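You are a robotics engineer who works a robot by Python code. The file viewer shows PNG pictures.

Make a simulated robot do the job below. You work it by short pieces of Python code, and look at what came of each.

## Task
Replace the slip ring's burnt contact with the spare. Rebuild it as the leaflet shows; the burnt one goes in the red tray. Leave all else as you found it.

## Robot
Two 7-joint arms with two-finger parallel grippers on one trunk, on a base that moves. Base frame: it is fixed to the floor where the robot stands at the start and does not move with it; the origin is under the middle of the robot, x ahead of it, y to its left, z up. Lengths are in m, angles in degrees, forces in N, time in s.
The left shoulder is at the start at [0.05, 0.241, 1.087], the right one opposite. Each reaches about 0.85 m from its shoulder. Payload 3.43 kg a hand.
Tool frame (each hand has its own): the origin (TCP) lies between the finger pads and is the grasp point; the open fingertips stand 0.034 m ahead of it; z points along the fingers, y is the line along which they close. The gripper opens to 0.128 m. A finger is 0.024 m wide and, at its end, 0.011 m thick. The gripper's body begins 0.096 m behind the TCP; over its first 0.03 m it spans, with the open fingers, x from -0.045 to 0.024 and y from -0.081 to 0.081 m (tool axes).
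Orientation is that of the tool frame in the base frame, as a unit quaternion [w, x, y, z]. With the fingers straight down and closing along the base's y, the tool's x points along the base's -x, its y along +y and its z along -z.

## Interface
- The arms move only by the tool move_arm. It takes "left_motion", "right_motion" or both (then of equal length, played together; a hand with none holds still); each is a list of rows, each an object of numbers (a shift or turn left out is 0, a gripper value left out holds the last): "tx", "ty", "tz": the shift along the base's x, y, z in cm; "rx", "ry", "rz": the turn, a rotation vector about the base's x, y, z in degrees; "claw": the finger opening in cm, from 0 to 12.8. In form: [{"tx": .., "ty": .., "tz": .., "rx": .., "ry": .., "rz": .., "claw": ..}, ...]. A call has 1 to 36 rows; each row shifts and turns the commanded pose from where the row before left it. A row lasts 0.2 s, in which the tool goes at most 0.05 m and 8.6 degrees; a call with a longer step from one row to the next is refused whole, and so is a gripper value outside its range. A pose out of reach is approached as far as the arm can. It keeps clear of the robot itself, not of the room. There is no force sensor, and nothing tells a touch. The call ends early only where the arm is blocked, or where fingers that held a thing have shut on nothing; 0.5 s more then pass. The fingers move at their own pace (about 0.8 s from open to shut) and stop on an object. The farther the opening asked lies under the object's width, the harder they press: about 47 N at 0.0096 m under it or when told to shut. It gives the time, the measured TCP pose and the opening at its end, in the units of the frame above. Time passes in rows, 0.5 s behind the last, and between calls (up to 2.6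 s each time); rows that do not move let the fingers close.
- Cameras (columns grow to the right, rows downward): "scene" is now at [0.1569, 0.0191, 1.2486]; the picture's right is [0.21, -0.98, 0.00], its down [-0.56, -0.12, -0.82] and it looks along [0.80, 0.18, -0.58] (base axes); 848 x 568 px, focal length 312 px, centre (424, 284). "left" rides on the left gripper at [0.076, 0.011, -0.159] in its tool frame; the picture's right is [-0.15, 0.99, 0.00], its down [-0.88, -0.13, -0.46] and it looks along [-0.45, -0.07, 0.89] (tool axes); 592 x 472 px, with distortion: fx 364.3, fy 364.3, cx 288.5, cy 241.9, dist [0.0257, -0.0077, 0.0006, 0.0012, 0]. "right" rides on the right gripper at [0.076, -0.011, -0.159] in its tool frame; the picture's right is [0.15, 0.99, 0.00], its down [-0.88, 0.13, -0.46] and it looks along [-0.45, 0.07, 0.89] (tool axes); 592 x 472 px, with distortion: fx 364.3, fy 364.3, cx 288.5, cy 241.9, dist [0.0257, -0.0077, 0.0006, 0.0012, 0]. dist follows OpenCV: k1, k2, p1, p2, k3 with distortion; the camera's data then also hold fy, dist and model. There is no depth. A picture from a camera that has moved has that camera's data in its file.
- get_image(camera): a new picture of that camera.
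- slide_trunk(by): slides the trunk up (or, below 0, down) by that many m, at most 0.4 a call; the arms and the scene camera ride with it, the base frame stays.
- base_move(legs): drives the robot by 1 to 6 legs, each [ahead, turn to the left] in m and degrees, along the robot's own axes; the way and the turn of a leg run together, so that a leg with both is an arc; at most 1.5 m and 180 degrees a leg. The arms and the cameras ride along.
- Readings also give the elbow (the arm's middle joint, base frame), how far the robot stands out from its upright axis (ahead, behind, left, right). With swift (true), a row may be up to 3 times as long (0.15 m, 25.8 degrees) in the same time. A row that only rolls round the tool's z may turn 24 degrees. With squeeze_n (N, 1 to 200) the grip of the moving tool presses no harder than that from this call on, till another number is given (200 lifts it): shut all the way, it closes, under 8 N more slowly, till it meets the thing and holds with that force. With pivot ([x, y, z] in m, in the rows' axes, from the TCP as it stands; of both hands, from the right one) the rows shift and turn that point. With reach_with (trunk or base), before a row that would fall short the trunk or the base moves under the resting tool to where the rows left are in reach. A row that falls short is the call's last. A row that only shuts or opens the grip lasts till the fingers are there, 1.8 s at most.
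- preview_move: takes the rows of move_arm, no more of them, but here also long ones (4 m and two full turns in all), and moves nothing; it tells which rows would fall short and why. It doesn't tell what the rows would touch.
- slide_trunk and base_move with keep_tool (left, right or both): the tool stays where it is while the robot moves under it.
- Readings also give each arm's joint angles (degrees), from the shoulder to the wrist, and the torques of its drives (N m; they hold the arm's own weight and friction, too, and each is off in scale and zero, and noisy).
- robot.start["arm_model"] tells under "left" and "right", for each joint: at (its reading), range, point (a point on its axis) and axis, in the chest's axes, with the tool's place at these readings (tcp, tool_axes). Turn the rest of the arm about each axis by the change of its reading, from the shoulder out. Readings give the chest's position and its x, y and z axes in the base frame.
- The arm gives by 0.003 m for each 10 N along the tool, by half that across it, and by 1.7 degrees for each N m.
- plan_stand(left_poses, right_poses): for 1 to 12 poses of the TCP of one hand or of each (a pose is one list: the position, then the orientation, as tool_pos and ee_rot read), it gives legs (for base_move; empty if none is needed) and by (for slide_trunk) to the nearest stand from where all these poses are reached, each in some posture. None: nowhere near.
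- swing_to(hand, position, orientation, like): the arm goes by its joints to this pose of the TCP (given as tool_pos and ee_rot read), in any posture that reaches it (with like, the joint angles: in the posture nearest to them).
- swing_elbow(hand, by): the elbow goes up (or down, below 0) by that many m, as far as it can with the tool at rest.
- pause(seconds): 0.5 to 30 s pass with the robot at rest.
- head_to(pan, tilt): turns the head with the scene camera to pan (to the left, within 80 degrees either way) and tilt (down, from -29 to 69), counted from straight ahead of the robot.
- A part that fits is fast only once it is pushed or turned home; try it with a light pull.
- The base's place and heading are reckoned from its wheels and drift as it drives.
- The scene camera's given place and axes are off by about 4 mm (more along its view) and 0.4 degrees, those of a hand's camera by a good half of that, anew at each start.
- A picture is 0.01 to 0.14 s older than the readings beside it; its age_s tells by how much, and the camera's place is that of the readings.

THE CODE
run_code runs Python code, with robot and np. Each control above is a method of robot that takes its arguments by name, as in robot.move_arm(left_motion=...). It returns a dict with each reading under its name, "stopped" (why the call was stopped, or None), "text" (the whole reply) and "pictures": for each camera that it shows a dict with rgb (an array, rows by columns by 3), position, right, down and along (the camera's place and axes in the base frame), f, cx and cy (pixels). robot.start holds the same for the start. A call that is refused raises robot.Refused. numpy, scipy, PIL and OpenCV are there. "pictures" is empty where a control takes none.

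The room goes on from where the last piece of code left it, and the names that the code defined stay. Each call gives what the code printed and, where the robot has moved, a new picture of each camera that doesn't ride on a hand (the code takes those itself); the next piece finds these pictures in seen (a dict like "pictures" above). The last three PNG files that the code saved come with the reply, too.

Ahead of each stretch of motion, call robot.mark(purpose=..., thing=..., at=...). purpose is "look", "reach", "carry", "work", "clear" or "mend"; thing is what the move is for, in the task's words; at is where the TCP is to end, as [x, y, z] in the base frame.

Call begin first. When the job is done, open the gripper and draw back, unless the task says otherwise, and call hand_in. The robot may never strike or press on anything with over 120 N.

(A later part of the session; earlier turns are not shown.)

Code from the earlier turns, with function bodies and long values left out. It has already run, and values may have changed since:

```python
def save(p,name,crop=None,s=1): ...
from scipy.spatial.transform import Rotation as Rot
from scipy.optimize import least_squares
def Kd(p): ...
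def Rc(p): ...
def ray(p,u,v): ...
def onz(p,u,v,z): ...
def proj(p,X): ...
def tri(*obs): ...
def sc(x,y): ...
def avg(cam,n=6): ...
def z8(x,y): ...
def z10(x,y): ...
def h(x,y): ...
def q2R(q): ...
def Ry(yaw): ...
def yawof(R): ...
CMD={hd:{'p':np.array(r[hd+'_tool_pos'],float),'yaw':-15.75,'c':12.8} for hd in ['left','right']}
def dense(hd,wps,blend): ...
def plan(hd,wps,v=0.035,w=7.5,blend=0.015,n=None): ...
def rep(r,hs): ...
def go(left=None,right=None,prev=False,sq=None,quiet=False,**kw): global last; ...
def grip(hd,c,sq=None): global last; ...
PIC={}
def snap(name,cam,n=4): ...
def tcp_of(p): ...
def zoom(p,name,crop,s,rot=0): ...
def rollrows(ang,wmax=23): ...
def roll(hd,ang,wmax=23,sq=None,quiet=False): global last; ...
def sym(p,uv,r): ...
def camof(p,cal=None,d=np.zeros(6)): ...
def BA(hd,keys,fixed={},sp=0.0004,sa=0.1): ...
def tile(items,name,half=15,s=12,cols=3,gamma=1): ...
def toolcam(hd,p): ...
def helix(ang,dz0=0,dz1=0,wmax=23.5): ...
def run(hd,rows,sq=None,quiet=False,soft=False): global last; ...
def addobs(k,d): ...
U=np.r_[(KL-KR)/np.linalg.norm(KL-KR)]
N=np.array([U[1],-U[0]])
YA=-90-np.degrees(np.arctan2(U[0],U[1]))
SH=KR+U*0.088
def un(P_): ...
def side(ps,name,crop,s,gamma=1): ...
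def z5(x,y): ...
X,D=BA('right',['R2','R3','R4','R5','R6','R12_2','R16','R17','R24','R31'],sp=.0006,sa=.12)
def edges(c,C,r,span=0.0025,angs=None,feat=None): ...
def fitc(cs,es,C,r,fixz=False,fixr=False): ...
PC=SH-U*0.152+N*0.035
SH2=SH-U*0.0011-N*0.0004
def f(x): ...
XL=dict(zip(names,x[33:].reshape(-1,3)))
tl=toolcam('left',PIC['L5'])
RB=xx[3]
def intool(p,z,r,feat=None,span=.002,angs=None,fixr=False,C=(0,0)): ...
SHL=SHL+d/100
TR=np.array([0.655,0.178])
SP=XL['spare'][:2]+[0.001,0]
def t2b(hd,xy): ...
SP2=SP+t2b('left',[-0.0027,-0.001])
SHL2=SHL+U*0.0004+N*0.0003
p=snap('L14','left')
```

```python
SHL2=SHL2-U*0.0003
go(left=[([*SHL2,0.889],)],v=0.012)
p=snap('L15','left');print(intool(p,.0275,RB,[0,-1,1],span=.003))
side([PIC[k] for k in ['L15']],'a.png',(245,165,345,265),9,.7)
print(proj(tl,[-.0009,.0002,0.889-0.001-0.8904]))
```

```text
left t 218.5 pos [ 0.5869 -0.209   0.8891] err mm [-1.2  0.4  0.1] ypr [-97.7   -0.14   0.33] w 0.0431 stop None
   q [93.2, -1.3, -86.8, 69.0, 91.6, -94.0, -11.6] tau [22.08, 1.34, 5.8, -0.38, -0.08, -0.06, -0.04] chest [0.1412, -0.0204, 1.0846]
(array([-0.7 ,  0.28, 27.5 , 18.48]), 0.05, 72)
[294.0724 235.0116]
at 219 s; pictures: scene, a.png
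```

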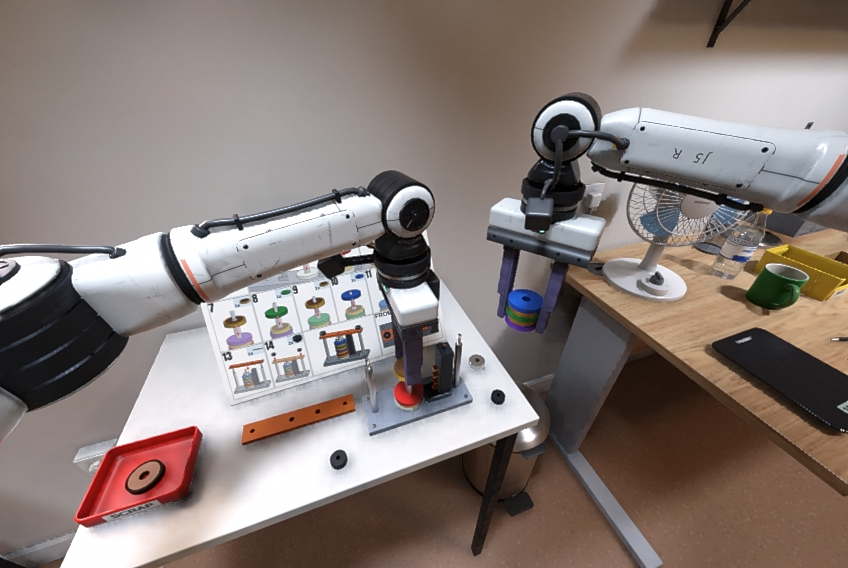

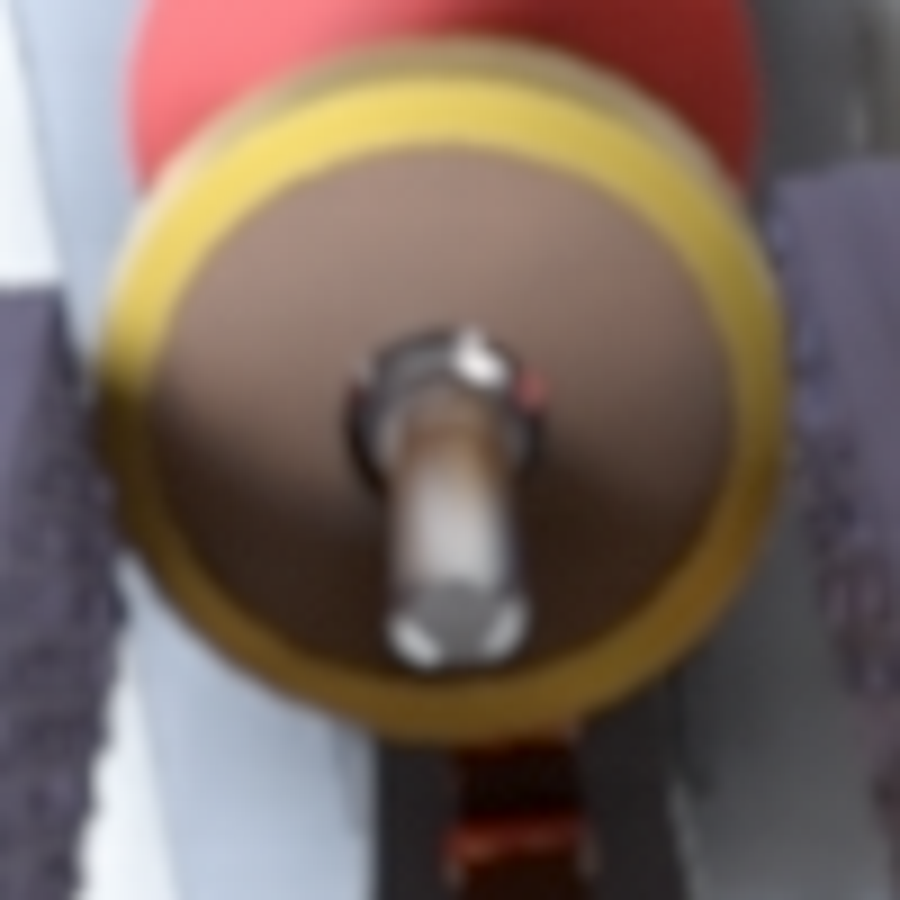

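```python
SHL2=SHL2+N*0.0005+U*0.0002
go(left=[([*SHL2,0.888],),([*SHL2,0.882],)],v=0.003)
p=snap('L16','left');print(intool(p,.0275,RB,[0,-1,1],span=.003))
side([PIC[k] for k in ['L15','L16']],'a.png',(245,165,345,265),7,.7)
print(proj(tl,[-.0009,.0002,0.882-0.001-0.8904]))
```

```text
left t 219.5 pos [ 0.5872 -0.2081  0.8818] err mm [-1.5  1.2 -0.2] ypr [-97.7   -0.14   0.33] w 0.0431 stop None
   q [92.6, -1.1, -87.2, 69.2, 91.1, -93.5, -11.5] tau [21.69, 1.18, 5.61, -0.15, -0.14, -0.03, -0.07] chest [0.1412, -0.0205, 1.0846]
(array([-0.76,  0.27, 27.5 , 18.5 ]), 0.05, 72)
[294.2257 241.4318]
at 219 s; pictures: scene, a.png
```

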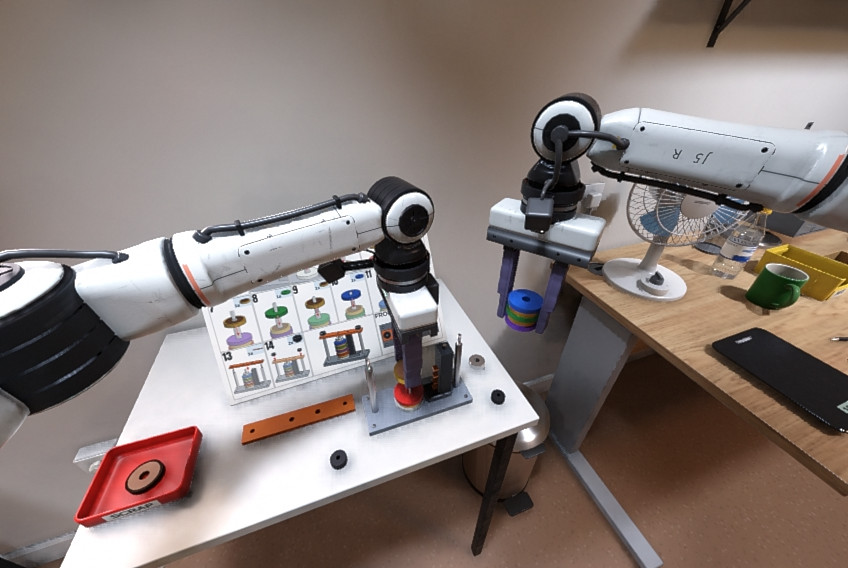

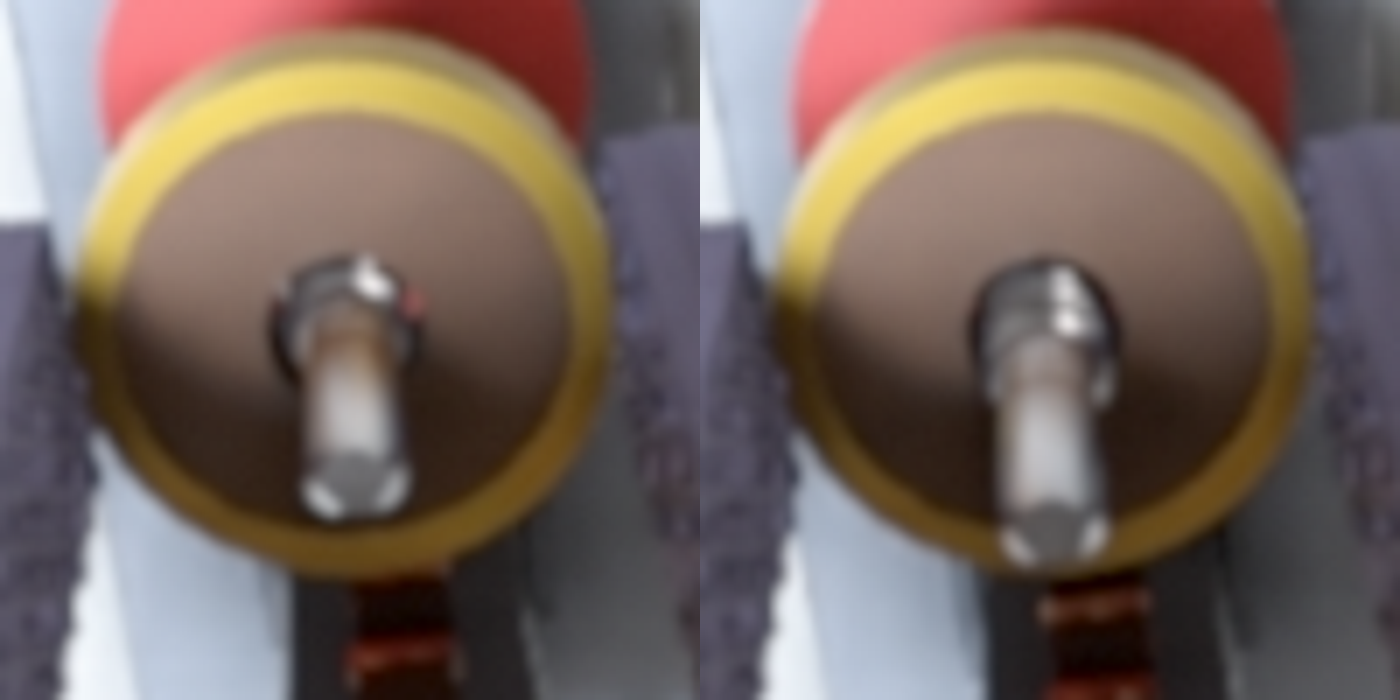

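```python
r=go(left=[([*SHL2,0.876],)],v=0.004)
assert r['left_joint torques'][0]>19.5
r=go(left=[([*(SHL2-N*0.0004),0.8355],)],v=0.01)
p=snap('L17','left');print(intool(p,.0275,RB,[0,-1,1],span=.003))
side([PIC[k] for k in ['L7','L17']],'a.png',(200,100,390,340),3.5,.7)
```

```text
left t 220.3 pos [ 0.5884 -0.2078  0.876 ] err mm [-0.3  1.5  0. ] ypr [-97.7   -0.14   0.33] w 0.0431 stop None
   q [91.9, -1.1, -87.5, 69.1, 90.5, -92.9, -11.6] tau [22.21, 0.97, 5.9, -1.3, -0.18, -0.09, -0.14] chest [0.1412, -0.0204, 1.0846]
left t 221.8 pos [ 0.5885 -0.2089  0.8361] err mm [0.2 0.3 0.6] ypr [-97.7   -0.14   0.33] w 0.0431 stop None
   q [88.0, -0.9, -89.5, 69.7, 87.6, -89.8, -11.4] tau [21.96, 0.02, 5.44, -0.05, 0.11, -0.12, -0.06] chest [0.1413, -0.0205, 1.0846]
(array([-0.76,  0.25, 27.5 , 18.5 ]), 0.06, 72)
at 222 s; pictures: scene, a.png
```

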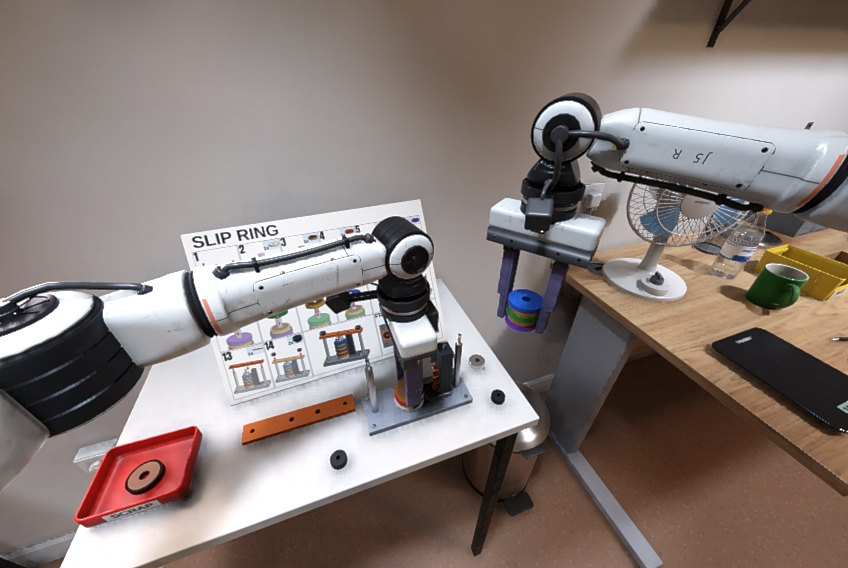

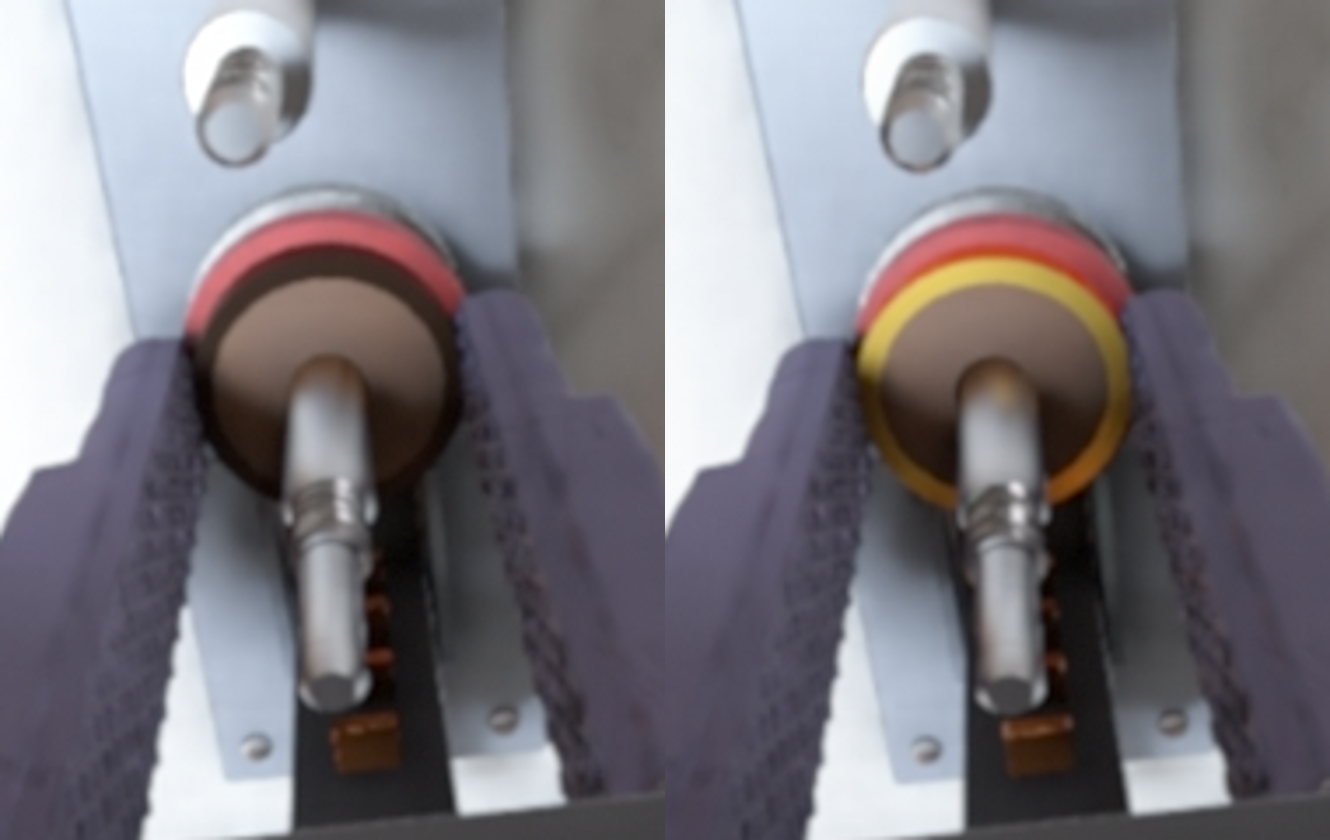

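```python
run('left',[{'tz':-0.12}])
robot.mark(purpose='clear',thing='spare contact',at=[0.53,0.21,0.955])
grip('left',5.8);snap('L18','left')
xy=CMD['left']['p'][:2]
go(left=[([*xy,0.965],),([*(SH+U*.10),0.965],YA+15),([0.53,0.21,0.955],-20)],v=0.04,blend=0.025)
zoom(snap('S16','scene'),'c.png',(360,330,470,430),9)
robot.mark(purpose='carry',thing='discs above the spare contact',at=[*SH2,0.838])
go(right=[([*(SH-U*.06-N*.01),0.962],YA+10),([*SH2,0.962],YA),([*SH2,0.928],)],v=0.025,blend=0.015)
snap('R50','right')
side([PIC[k] for k in ['R48','R50']],'a.png',(205,30,385,340),3.6,.7)
```

```text
left t 222.3 pos [ 0.5884 -0.2093  0.8357] err mm [ 0.1 -0.1  1.4] ypr [-97.54   0.1    0.24] w 0.0431 stop None
   q [87.9, -1.1, -89.5, 69.4, 87.6, -89.8, -11.4] tau [20.64, -0.49, 5.41, 0.1, 0.19, -0.03, -0.13] chest [0.1411, -0.0203, 1.0846]
left t 222.8 pos [ 0.5866 -0.2089  0.8343] err mm [-1.7  0.3  0. ] ypr [-97.7    0.1    0.24] w 0.0577 stop None
   q [87.8, -1.2, -89.6, 69.3, 87.6, -89.7, -11.5] tau [21.62, 0.3, 5.65, 0.4, -0.13, 0.0, -0.05] chest [0.1413, -0.0205, 1.0845]
left t 226.4 pos [0.5277 0.2095 0.9561] err mm [-2.3 -0.5  1.1] ypr [-20.28  -0.02  -0.11] w 0.0577 stop None
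   q [98.1, 80.3, -75.1, 130.4, 106.5, -106.1, 48.2] tau [9.11, -1.34, 4.51, -2.97, -0.07, -0.14, 0.0] chest [0.1412, -0.0193, 1.0878]
right t 228.9 pos [ 0.5875 -0.2108  0.9274] err mm [ 1.  -0.8 -0.6] ypr [-98.28   0.     0.  ] w 0.0495 stop None
   q [107.1, 19.4, -99.7, 86.4, -73.7, 87.2, -32.3] tau [14.37, 0.3, 6.46, -1.64, 0.05, -0.08, -0.05] chest [0.1412, -0.0194, 1.0879]
at 229 s; pictures: scene, c.png, a.png
```

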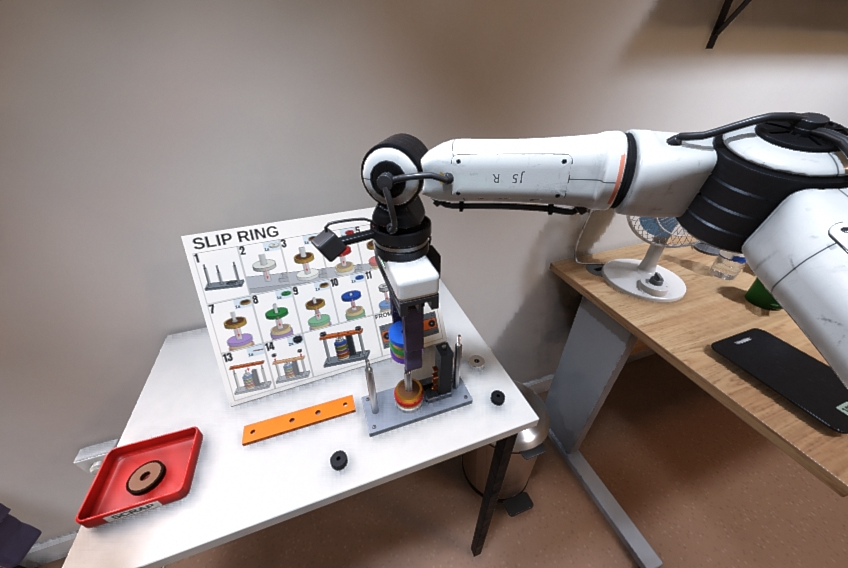

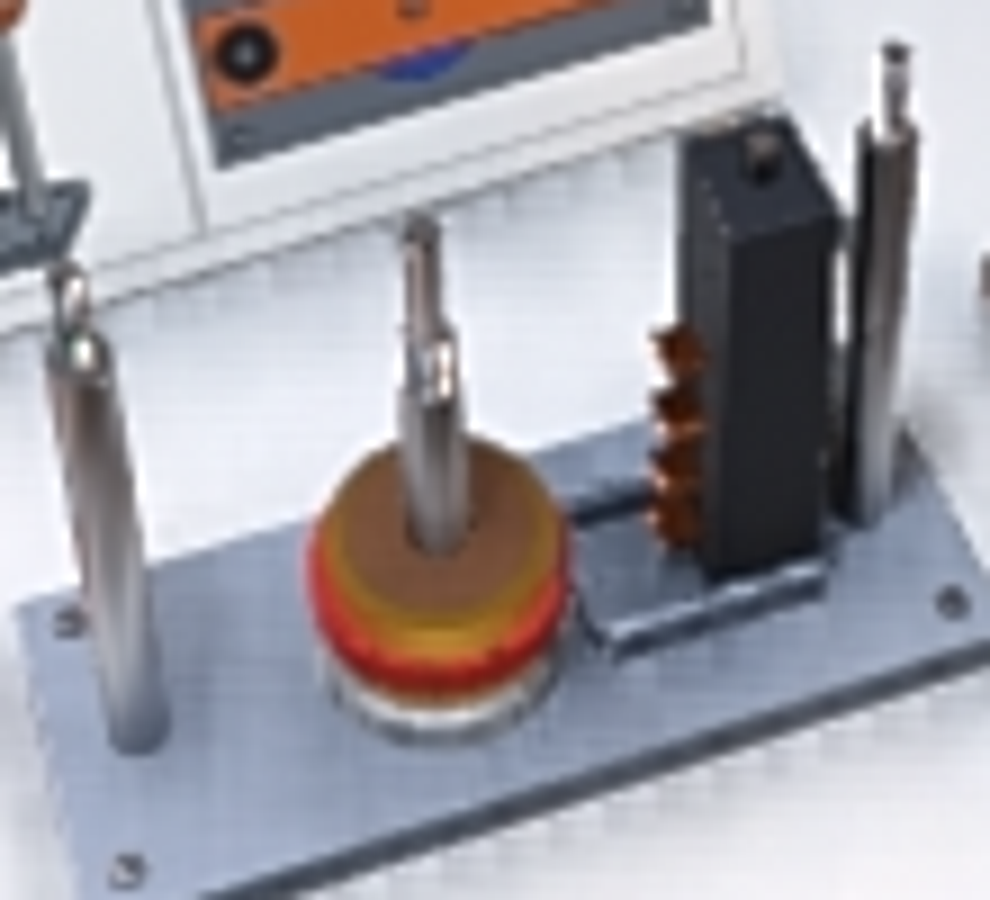

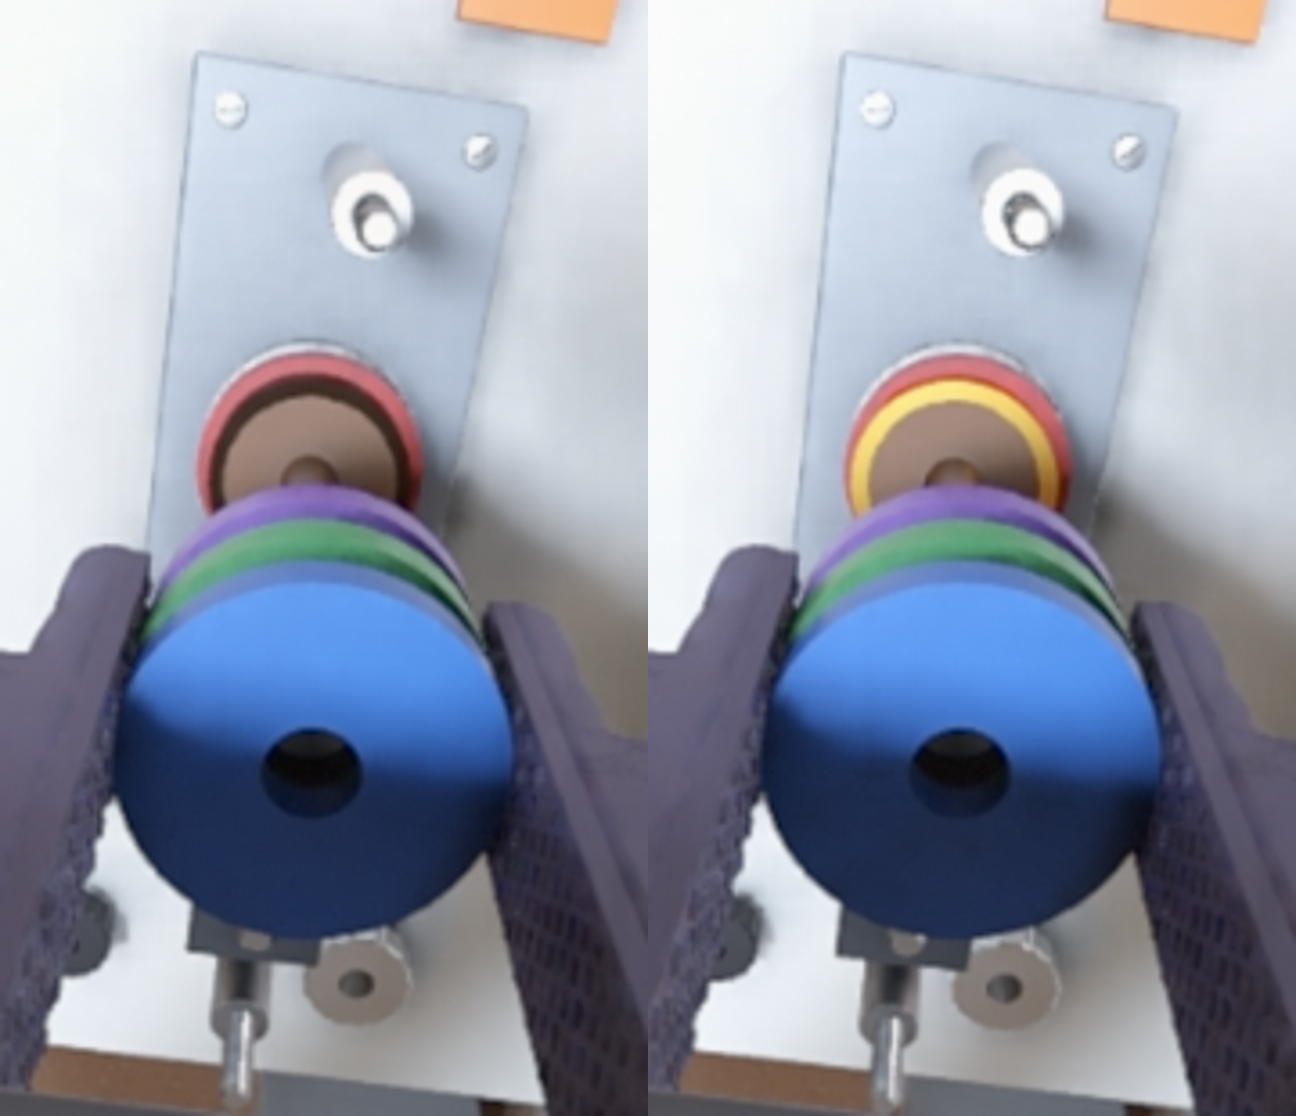

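```python
def locate(p,names=('l1','l2','l3','l4','lKL','lKR','lh1','lh2','kL'),extra={},show=True):
    d=np.zeros(6);obs={}
    for it in range(2):
        c=camof(p,d=d);obs=dict(extra)
        for n in names:
            uv=proj(c,X[n])
            if not(8<uv[0]<584 and 8<uv[1]<330): continue
            dist=np.linalg.norm(X[n]-c['position']);r=max(3,364*.0032/dist) if n=='kL' else 3.5
            for dx in [(0,0),(1.2,0),(-1.2,0),(0,1.2),(0,-1.2)]:
                s=np.array(sym(p,uv+dx,r))
                if np.linalg.norm(s-uv-dx)>1e-9: obs[n]=s;break
        ns=list(obs)
        f=lambda d:np.r_[d[:3]/.0012,d[3:]/np.radians(.25),np.ravel(proj(camof(p,d=d),[X[n] for n in ns])-np.array([obs[n] for n in ns]))/.25]
        o=least_squares(f,d,x_scale=1e-3,loss='cauchy',f_scale=2);d=o.x
    if show: print('loc',len(ns),'d mm',np.round(d[:3]*1e3,2),'deg',np.round(np.degrees(d[3:]),2),'med res px',round(float(np.median(abs(o.fun[6:])))*.25,2))
    return d
def world(p,d,t): return p['cmd']['p']+d[:3]+(Rot.from_rotvec(d[3:])*Ry(p['cmd']['yaw'])).apply(t)
for k in ['R46','R47','R48','R50']:
    d=locate(PIC[k]);w=world(PIC[k],d,[0,0,.02]);print(k,un(w),w[2])
go(right=[([*SH2,0.884],)],v=0.012)
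p=snap('R51','right');d=locate(p);w=world(p,d,[0,0,.02]);print(un(w),w[2])
side([PIC[k] for k in ['R47','R51']],'a.png',(205,30,385,340),3.6,.7)
```

```text
loc 5 d mm [ 0.41 -0.05 -0.4 ] deg [-0.02 -0.02 -0.08] med res px 0.05
R46 [-1.1  0. ] 0.8175983260279521
loc 5 d mm [-0.32  0.17  0.34] deg [-0.03 -0.14 -0.11] med res px 0.25
R47 [-1.  -0.7] 0.8483395317526191
loc 9 d mm [ 0.9  -0.15  0.52] deg [ 0.35  0.33 -0.05] med res px 0.22
R48 [-1.   0.4] 0.9085195451050926
loc 8 d mm [ 0.22 -0.5  -0.69] deg [ 0.01 -0.03 -0.3 ] med res px 0.05
R50 [-1.6 -0.1] 0.9073127585297349
right t 230.6 pos [ 0.5864 -0.2098  0.884 ] err mm [-0.1  0.2  0. ] ypr [-98.03  -0.08   0.09] w 0.0495 stop None
   q [103.2, 19.6, -101.9, 88.0, -77.4, 83.1, -31.3] tau [14.51, 0.24, 6.48, -1.07, 0.06, -0.06, -0.01] chest [0.1412, -0.0193, 1.0879]
loc 7 d mm [-0.25 -0.16 -0.05] deg [-0.09 -0.01 -0.17] med res px 0.06
[-1.3 -0.6] 0.863951491750502
at 231 s; pictures: scene, a.png
```

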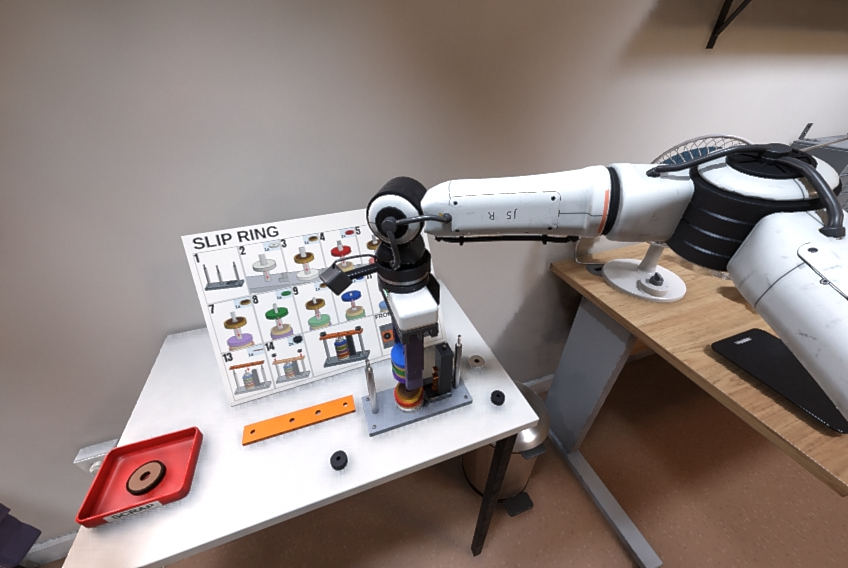

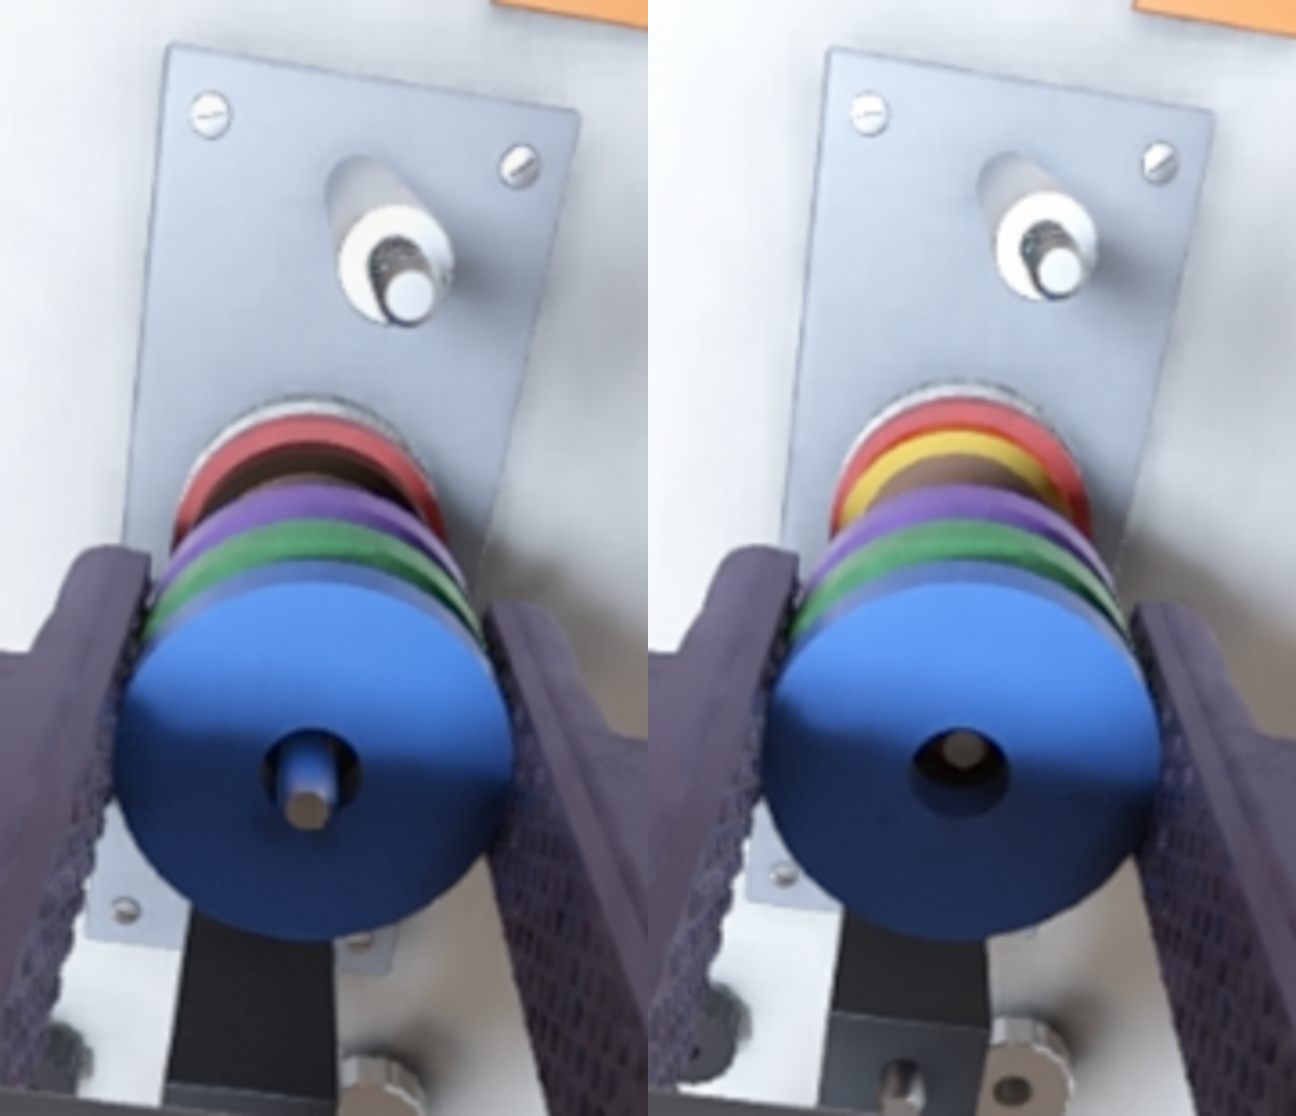

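```python
SH3=SH2+N*0.0005+U*0.0002
r=go(right=[([*SH3,0.882],),([*SH3,0.872],)],v=0.004)
for z in [0.86,0.848]:
    assert r['right_joint torques'][0]>12.5
    r=go(right=[([*SH3,z],)],v=0.005)
assert r['right_joint torques'][0]>12.5
r=go(right=[([*SH3,0.8368],)],v=0.005)
p=snap('R52','right');d=locate(p);w=world(p,d,[0,0,.02]);print(un(w),w[2])
side([PIC[k] for k in ['R46','R52']],'a.png',(205,30,385,340),3.6,.7)
```

```text
right t 231.8 pos [ 0.5882 -0.2093  0.8703] err mm [ 1.1  0.5 -1.7] ypr [-98.03  -0.08   0.09] w 0.0495 stop None
   q [102.0, 19.4, -102.5, 87.9, -78.4, 82.0, -31.2] tau [14.05, -0.12, 6.37, -1.54, 0.03, -0.05, -0.06] chest [0.1412, -0.0193, 1.0879]
right t 232.9 pos [ 0.5879 -0.2086  0.8599] err mm [ 0.8  1.2 -0.1] ypr [-98.03  -0.08   0.09] w 0.0495 stop None
   q [100.9, 19.3, -103.1, 88.0, -79.3, 81.0, -31.0] tau [14.33, -0.71, 6.42, -1.34, -0.13, -0.21, 0.0] chest [0.1412, -0.0193, 1.0879]
right t 234.0 pos [ 0.5871 -0.2094  0.8486] err mm [0.  0.4 0.6] ypr [-98.03  -0.09  -0.08] w 0.0495 stop None
   q [99.7, 19.2, -103.8, 87.9, -80.3, 80.0, -31.0] tau [14.42, -0.45, 6.32, -1.87, -0.42, -0.29, -0.04] chest [0.141, -0.0193, 1.0879]
right t 234.9 pos [ 0.5879 -0.2097  0.8375] err mm [0.8 0.1 0.7] ypr [-98.03  -0.08   0.09] w 0.0495 stop None
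   q [98.7, 19.1, -104.3, 87.9, -81.3, 79.0, -30.7] tau [13.2, -0.96, 5.85, -1.16, -0.08, -0.3, -0.03] chest [0.141, -0.0193, 1.0879]
loc 6 d mm [ 0.2  -0.27  0.51] deg [ 0.01 -0.17 -0.09] med res px 0.02
[-1.1  0.4] 0.8173108858636741
at 235 s; pictures: scene, a.png
```

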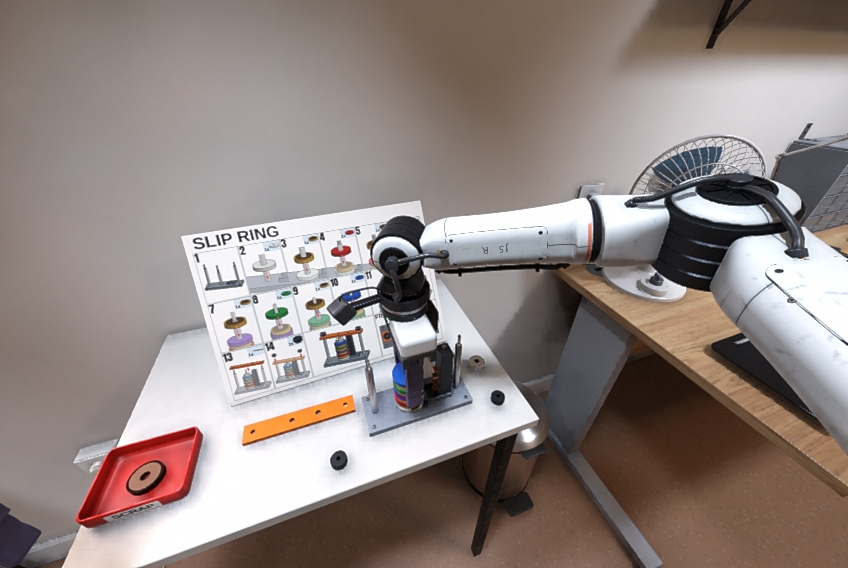

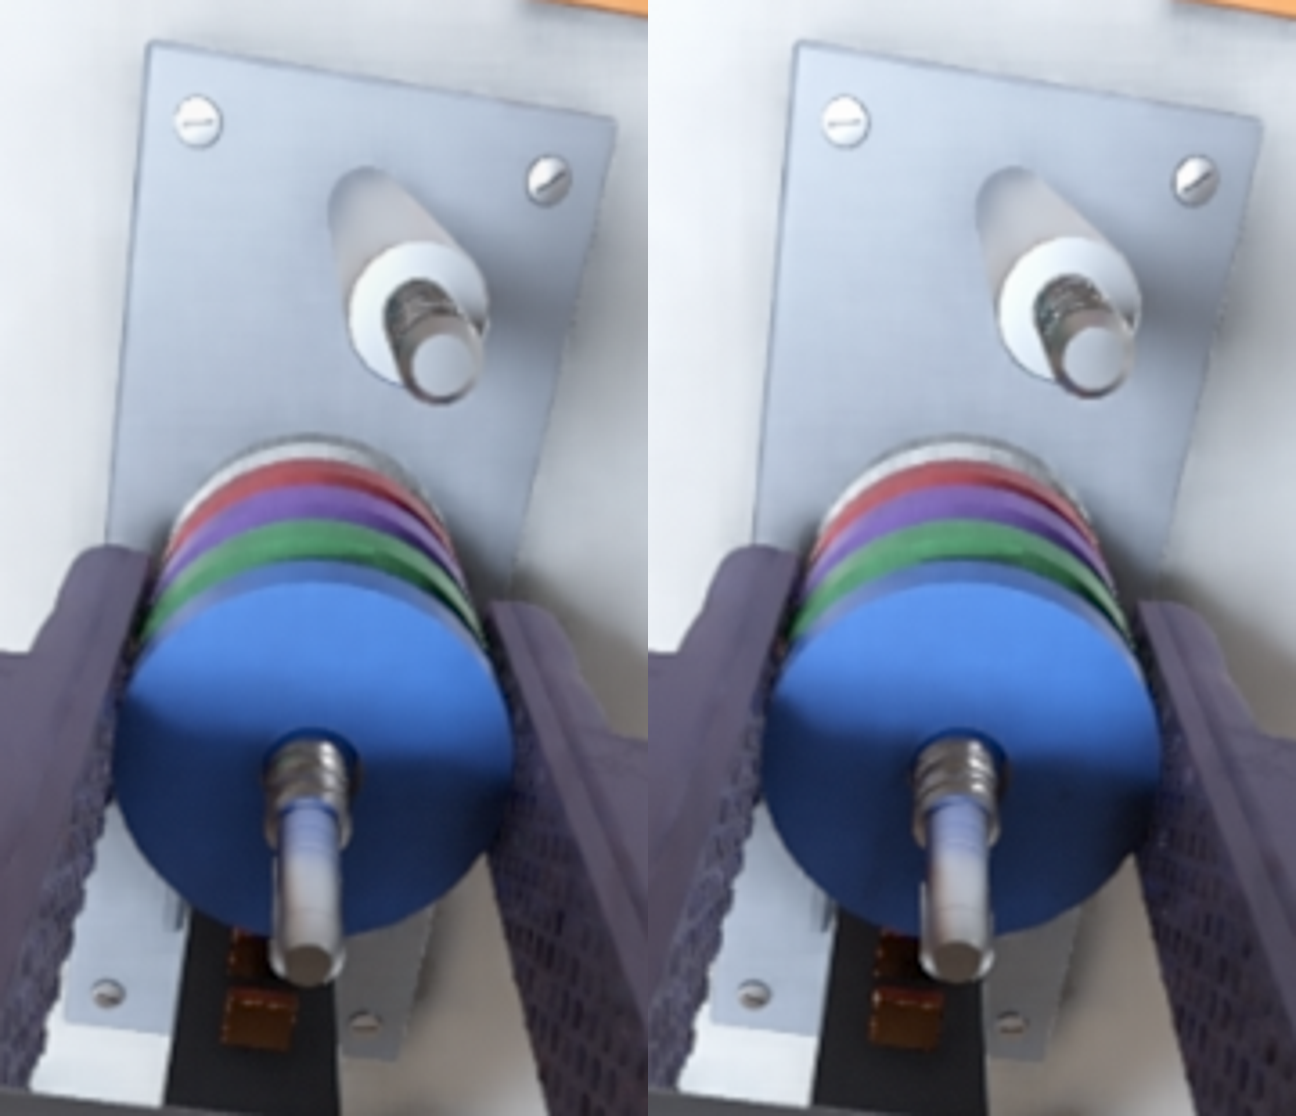

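```python
robot.mark(purpose='clear',thing='discs above the spare contact',at=[*SH3,0.95])
grip('right',6.2)
robot.mark(purpose='reach',thing='collar nut of the slip ring',at=[*PC,0.80])
go(right=[([*SH3,0.962],),([*PC,0.962],YA,4.3),([*PC,0.8003],)],v=0.035,blend=0.018)
p=snap('R53','right')
tile([(PIC[k],(290,215)) for k in ['R41','R43','R53']],'b.png',half=55,s=4,gamma=.7)
for k in ['R38','R39_4','R41','R43','R53']: print(k,intool(PIC[k],.021,.0155))
zoom(snap('S17','scene'),'c.png',(360,330,470,430),9)
```

```text
right t 235.7 pos [ 0.5881 -0.2084  0.8367] err mm [ 1.   1.4 -0.1] ypr [-98.03  -0.24   0.1 ] w 0.0615 stop None
   q [98.7, 19.0, -104.4, 87.9, -81.3, 78.9, -30.6] tau [13.74, 0.0, 5.95, -0.55, -0.01, -0.12, 0.03] chest [0.1411, -0.0193, 1.0879]
right t 238.9 pos [ 0.6007 -0.3629  0.8002] err mm [-0.4  1.4 -0.1] ypr [-98.03   0.     0.  ] w 0.0438 stop None
   q [93.9, 34.5, -105.4, 81.2, -84.6, 77.4, -52.1] tau [14.4, -0.34, 5.77, -0.32, -0.05, -0.14, 0.05] chest [0.1411, -0.0193, 1.0876]
R38 (array([ 1.52, -0.1 , 21.  , 15.52]), 0.36, 72)
R39_4 (array([ 0.85,  0.18, 21.  , 14.89]), 0.19, 72)
R41 (array([ 1.45, -0.13, 21.  , 15.17]), 0.31, 72)
R43 (array([ 0.56,  0.7 , 21.  , 15.58]), 0.25, 72)
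R53 (array([ 0.7 ,  2.03, 21.  , 15.36]), 0.3, 72)
at 239 s; pictures: scene, b.png, c.png
```

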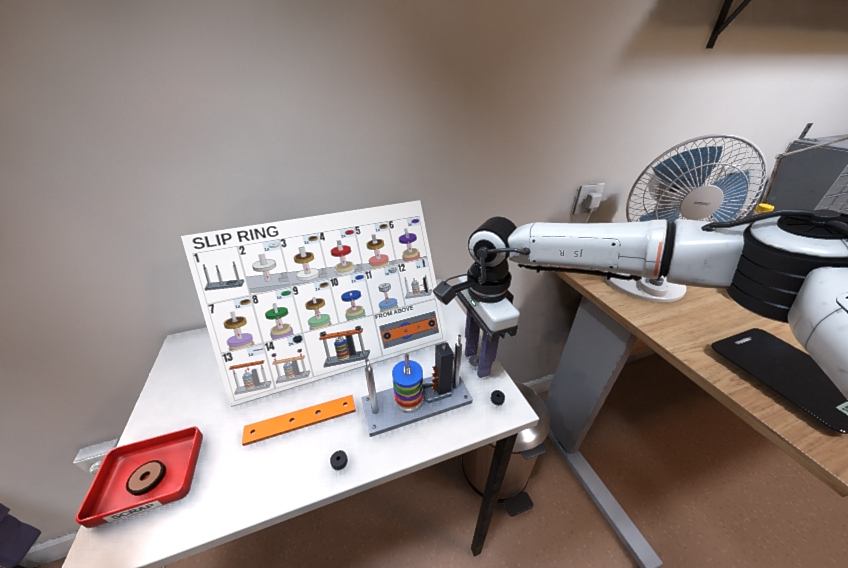

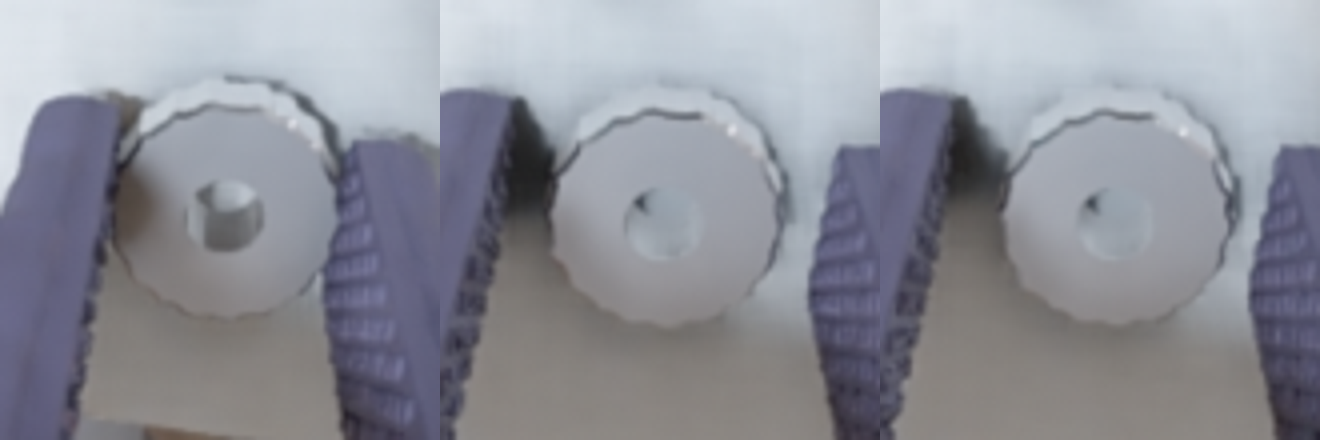

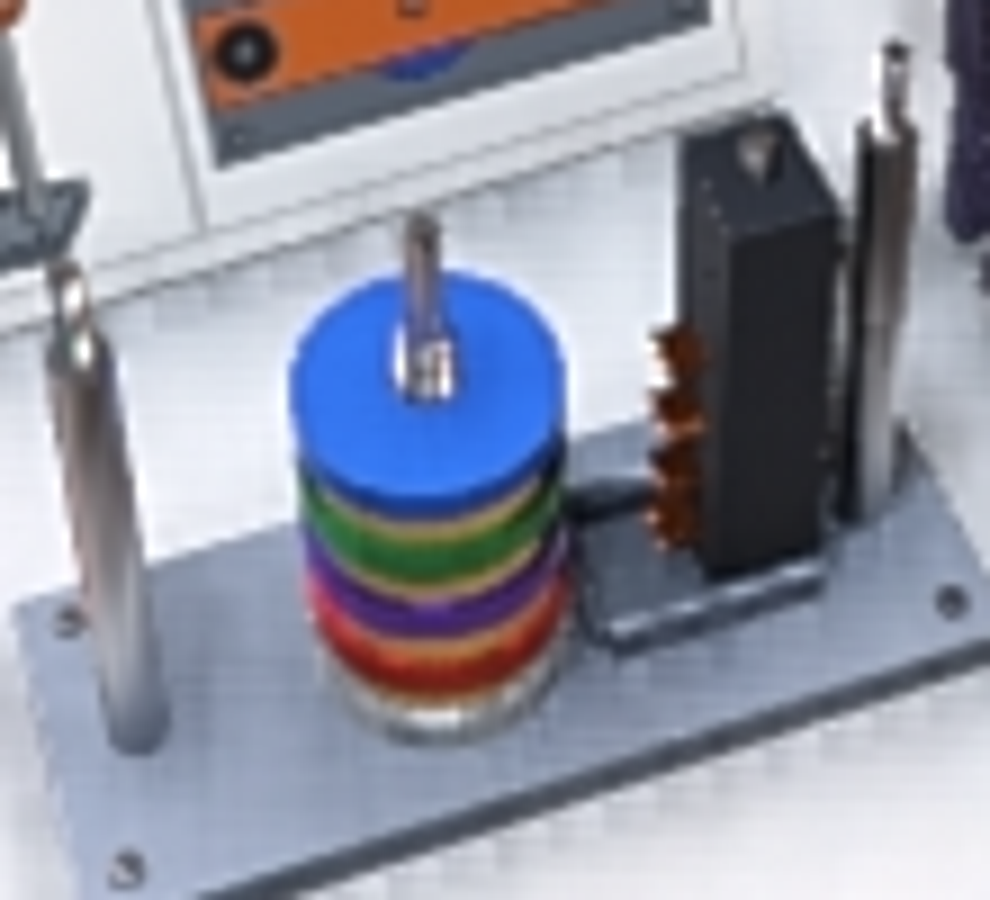

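```python
d=N*0.16
run('right',[{'tx':float(d[0]),'ty':float(d[1]),'claw':3.9},{'claw':0}],sq=22)
snap('R54','right');xy=CMD['right']['p'][:2]
SH4=SH-U*0.0009+N*0.0001
robot.mark(purpose='carry',thing='collar nut of the slip ring',at=[*SH4,0.893])
go(right=[([*xy,0.90],YA),([*xy,0.965],-88),([*SH4,0.965],15),([*SH4,0.93],27)],v=0.03,w=8.2,blend=0.015)
p=snap('R55','right')
d=locate(p);w=world(p,d,[0,0,.03]);print(un(w),w[2])
tile([(PIC[k],(290,215)) for k in ['R41','R54','R55']],'b.png',half=55,s=4,gamma=.7);save(p,'a.png',s=2)
```

```text
right t 240.3 pos [ 0.6024 -0.3634  0.8009] err mm [-0.2  1.1  0.6] ypr [-98.03   0.     0.  ] w 0.0307 stop None
   q [93.9, 34.4, -105.4, 80.7, -84.6, 77.5, -52.5] tau [14.18, -0.99, 5.83, -0.6, -0.01, -0.12, -0.01] chest [0.1411, -0.0193, 1.0875]
right t 244.9 pos [ 0.5888 -0.2072  0.9296] err mm [ 1.7  2.6 -0.4] ypr [26.71  0.14 -0.09] w 0.0306 stop None
   q [101.1, 19.3, -91.1, 85.5, -79.7, 93.5, -155.9] tau [14.13, 0.21, 5.96, -0.72, 0.01, -0.06, 0.05] chest [0.1412, -0.0192, 1.0879]
loc 7 d mm [ 1.76  0.48 -0.34] deg [ 0.24  0.27 -0.13] med res px 0.09
[-0.1  1.6] 0.89966108605516
at 245 s; pictures: scene, b.png, a.png
```

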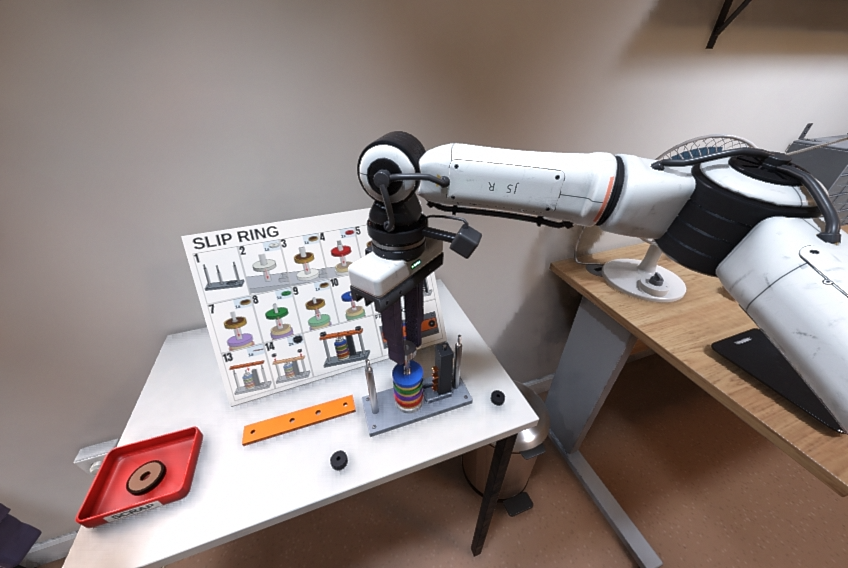

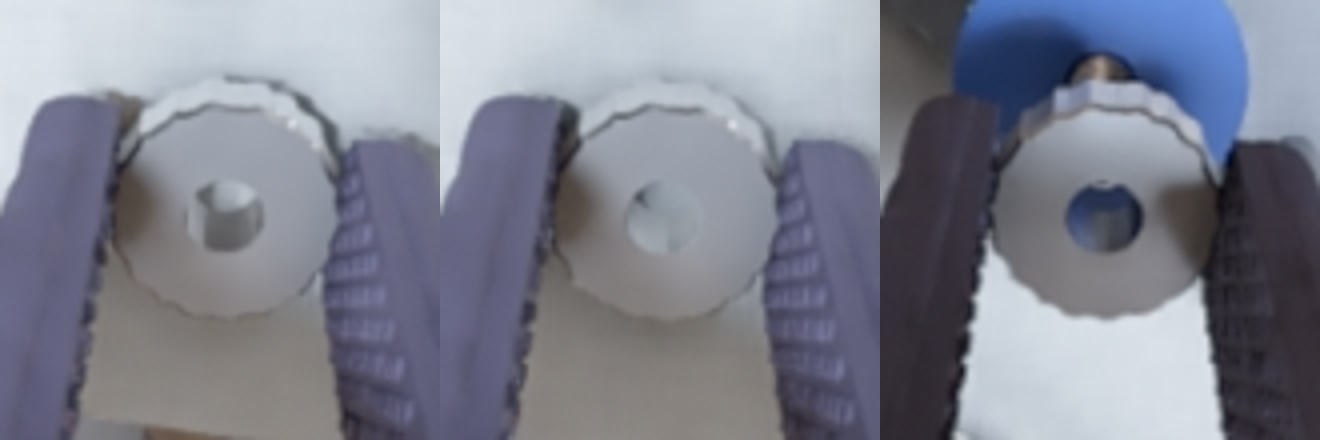

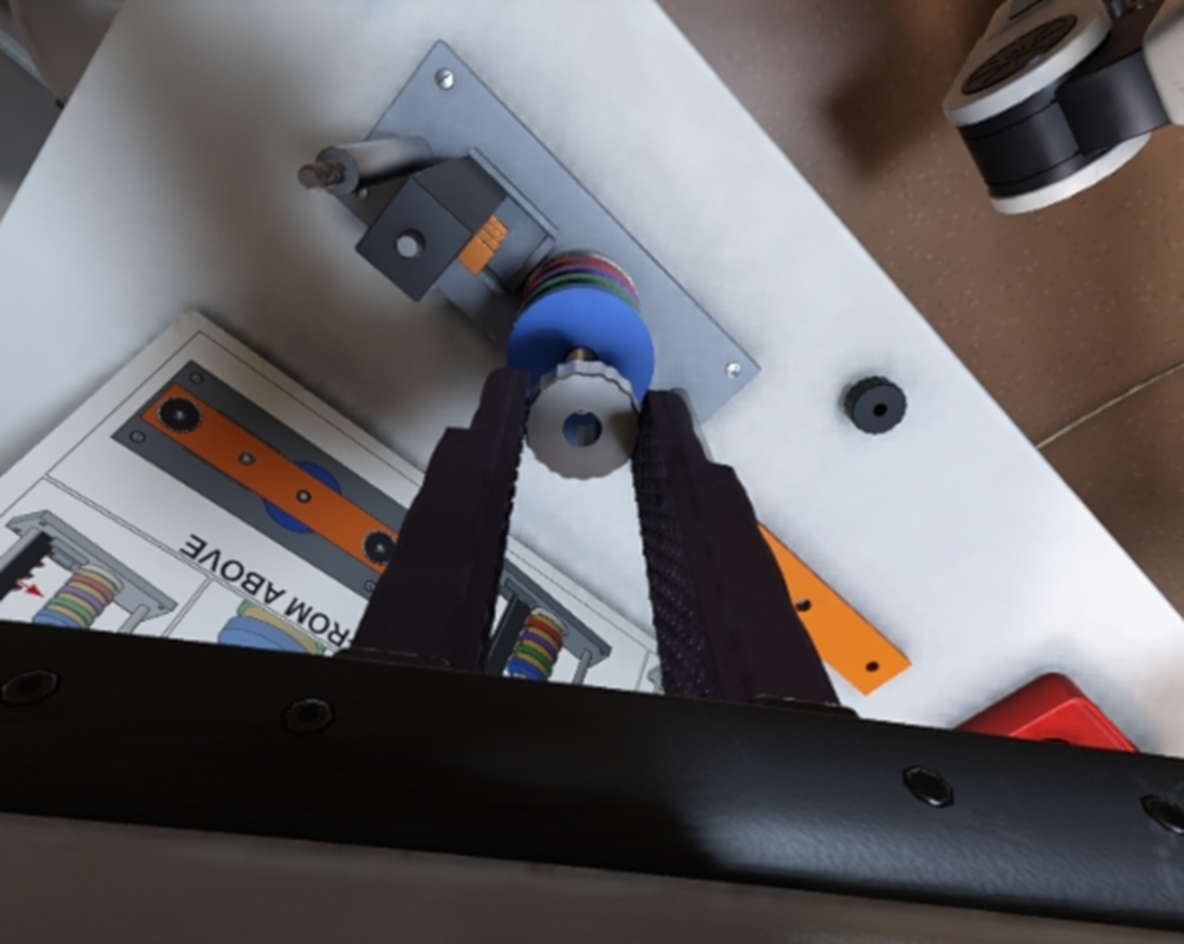

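```python
b=intool(PIC['R55'],.0787,.025,angs=np.r_[np.arange(45,101,3),np.arange(-100,-44,3)]);print(b,t2b('right',b[0][:2]))
hc=intool(PIC['R55'],.022,.005,span=.0012);print('hole',hc,t2b('right',hc[0][:2]))
SH4=SH4-N*0.0012-U*0.0003
go(right=[([*SH4,0.9285],),([*SH4,0.905],)],v=0.008,blend=0.001)
p=snap('R56','right')
d=locate(p);w=world(p,d,[0,0,.03]);print(un(w),w[2])
tile([(PIC[k],(290,215)) for k in ['R39_4','R56']],'b.png',half=40,s=8,gamma=.7,cols=2)
```

```text
(array([ 0.87, -0.37, 78.7 , 24.96]), 0.06, 38) [-0.6072 -0.7246]
hole (array([ 0.36,  0.19, 22.  ,  5.22]), 0.07, 72) [-0.407   0.0059]
right t 246.4 pos [ 0.587  -0.2069  0.9062] err mm [1.2 3.1 1.2] ypr [26.49  0.11  0.03] w 0.0306 stop None
   q [98.9, 19.7, -92.3, 86.8, -81.7, 91.3, -155.3] tau [13.74, -0.14, 6.06, -0.54, -0.04, -0.09, 0.0] chest [0.1411, -0.0193, 1.0879]
loc 8 d mm [ 1.15 -0.41 -0.26] deg [ 0.24  0.08 -0.06] med res px 0.11
[-1.3  0. ] 0.8747410160361191
at 246 s; pictures: scene, b.png
```

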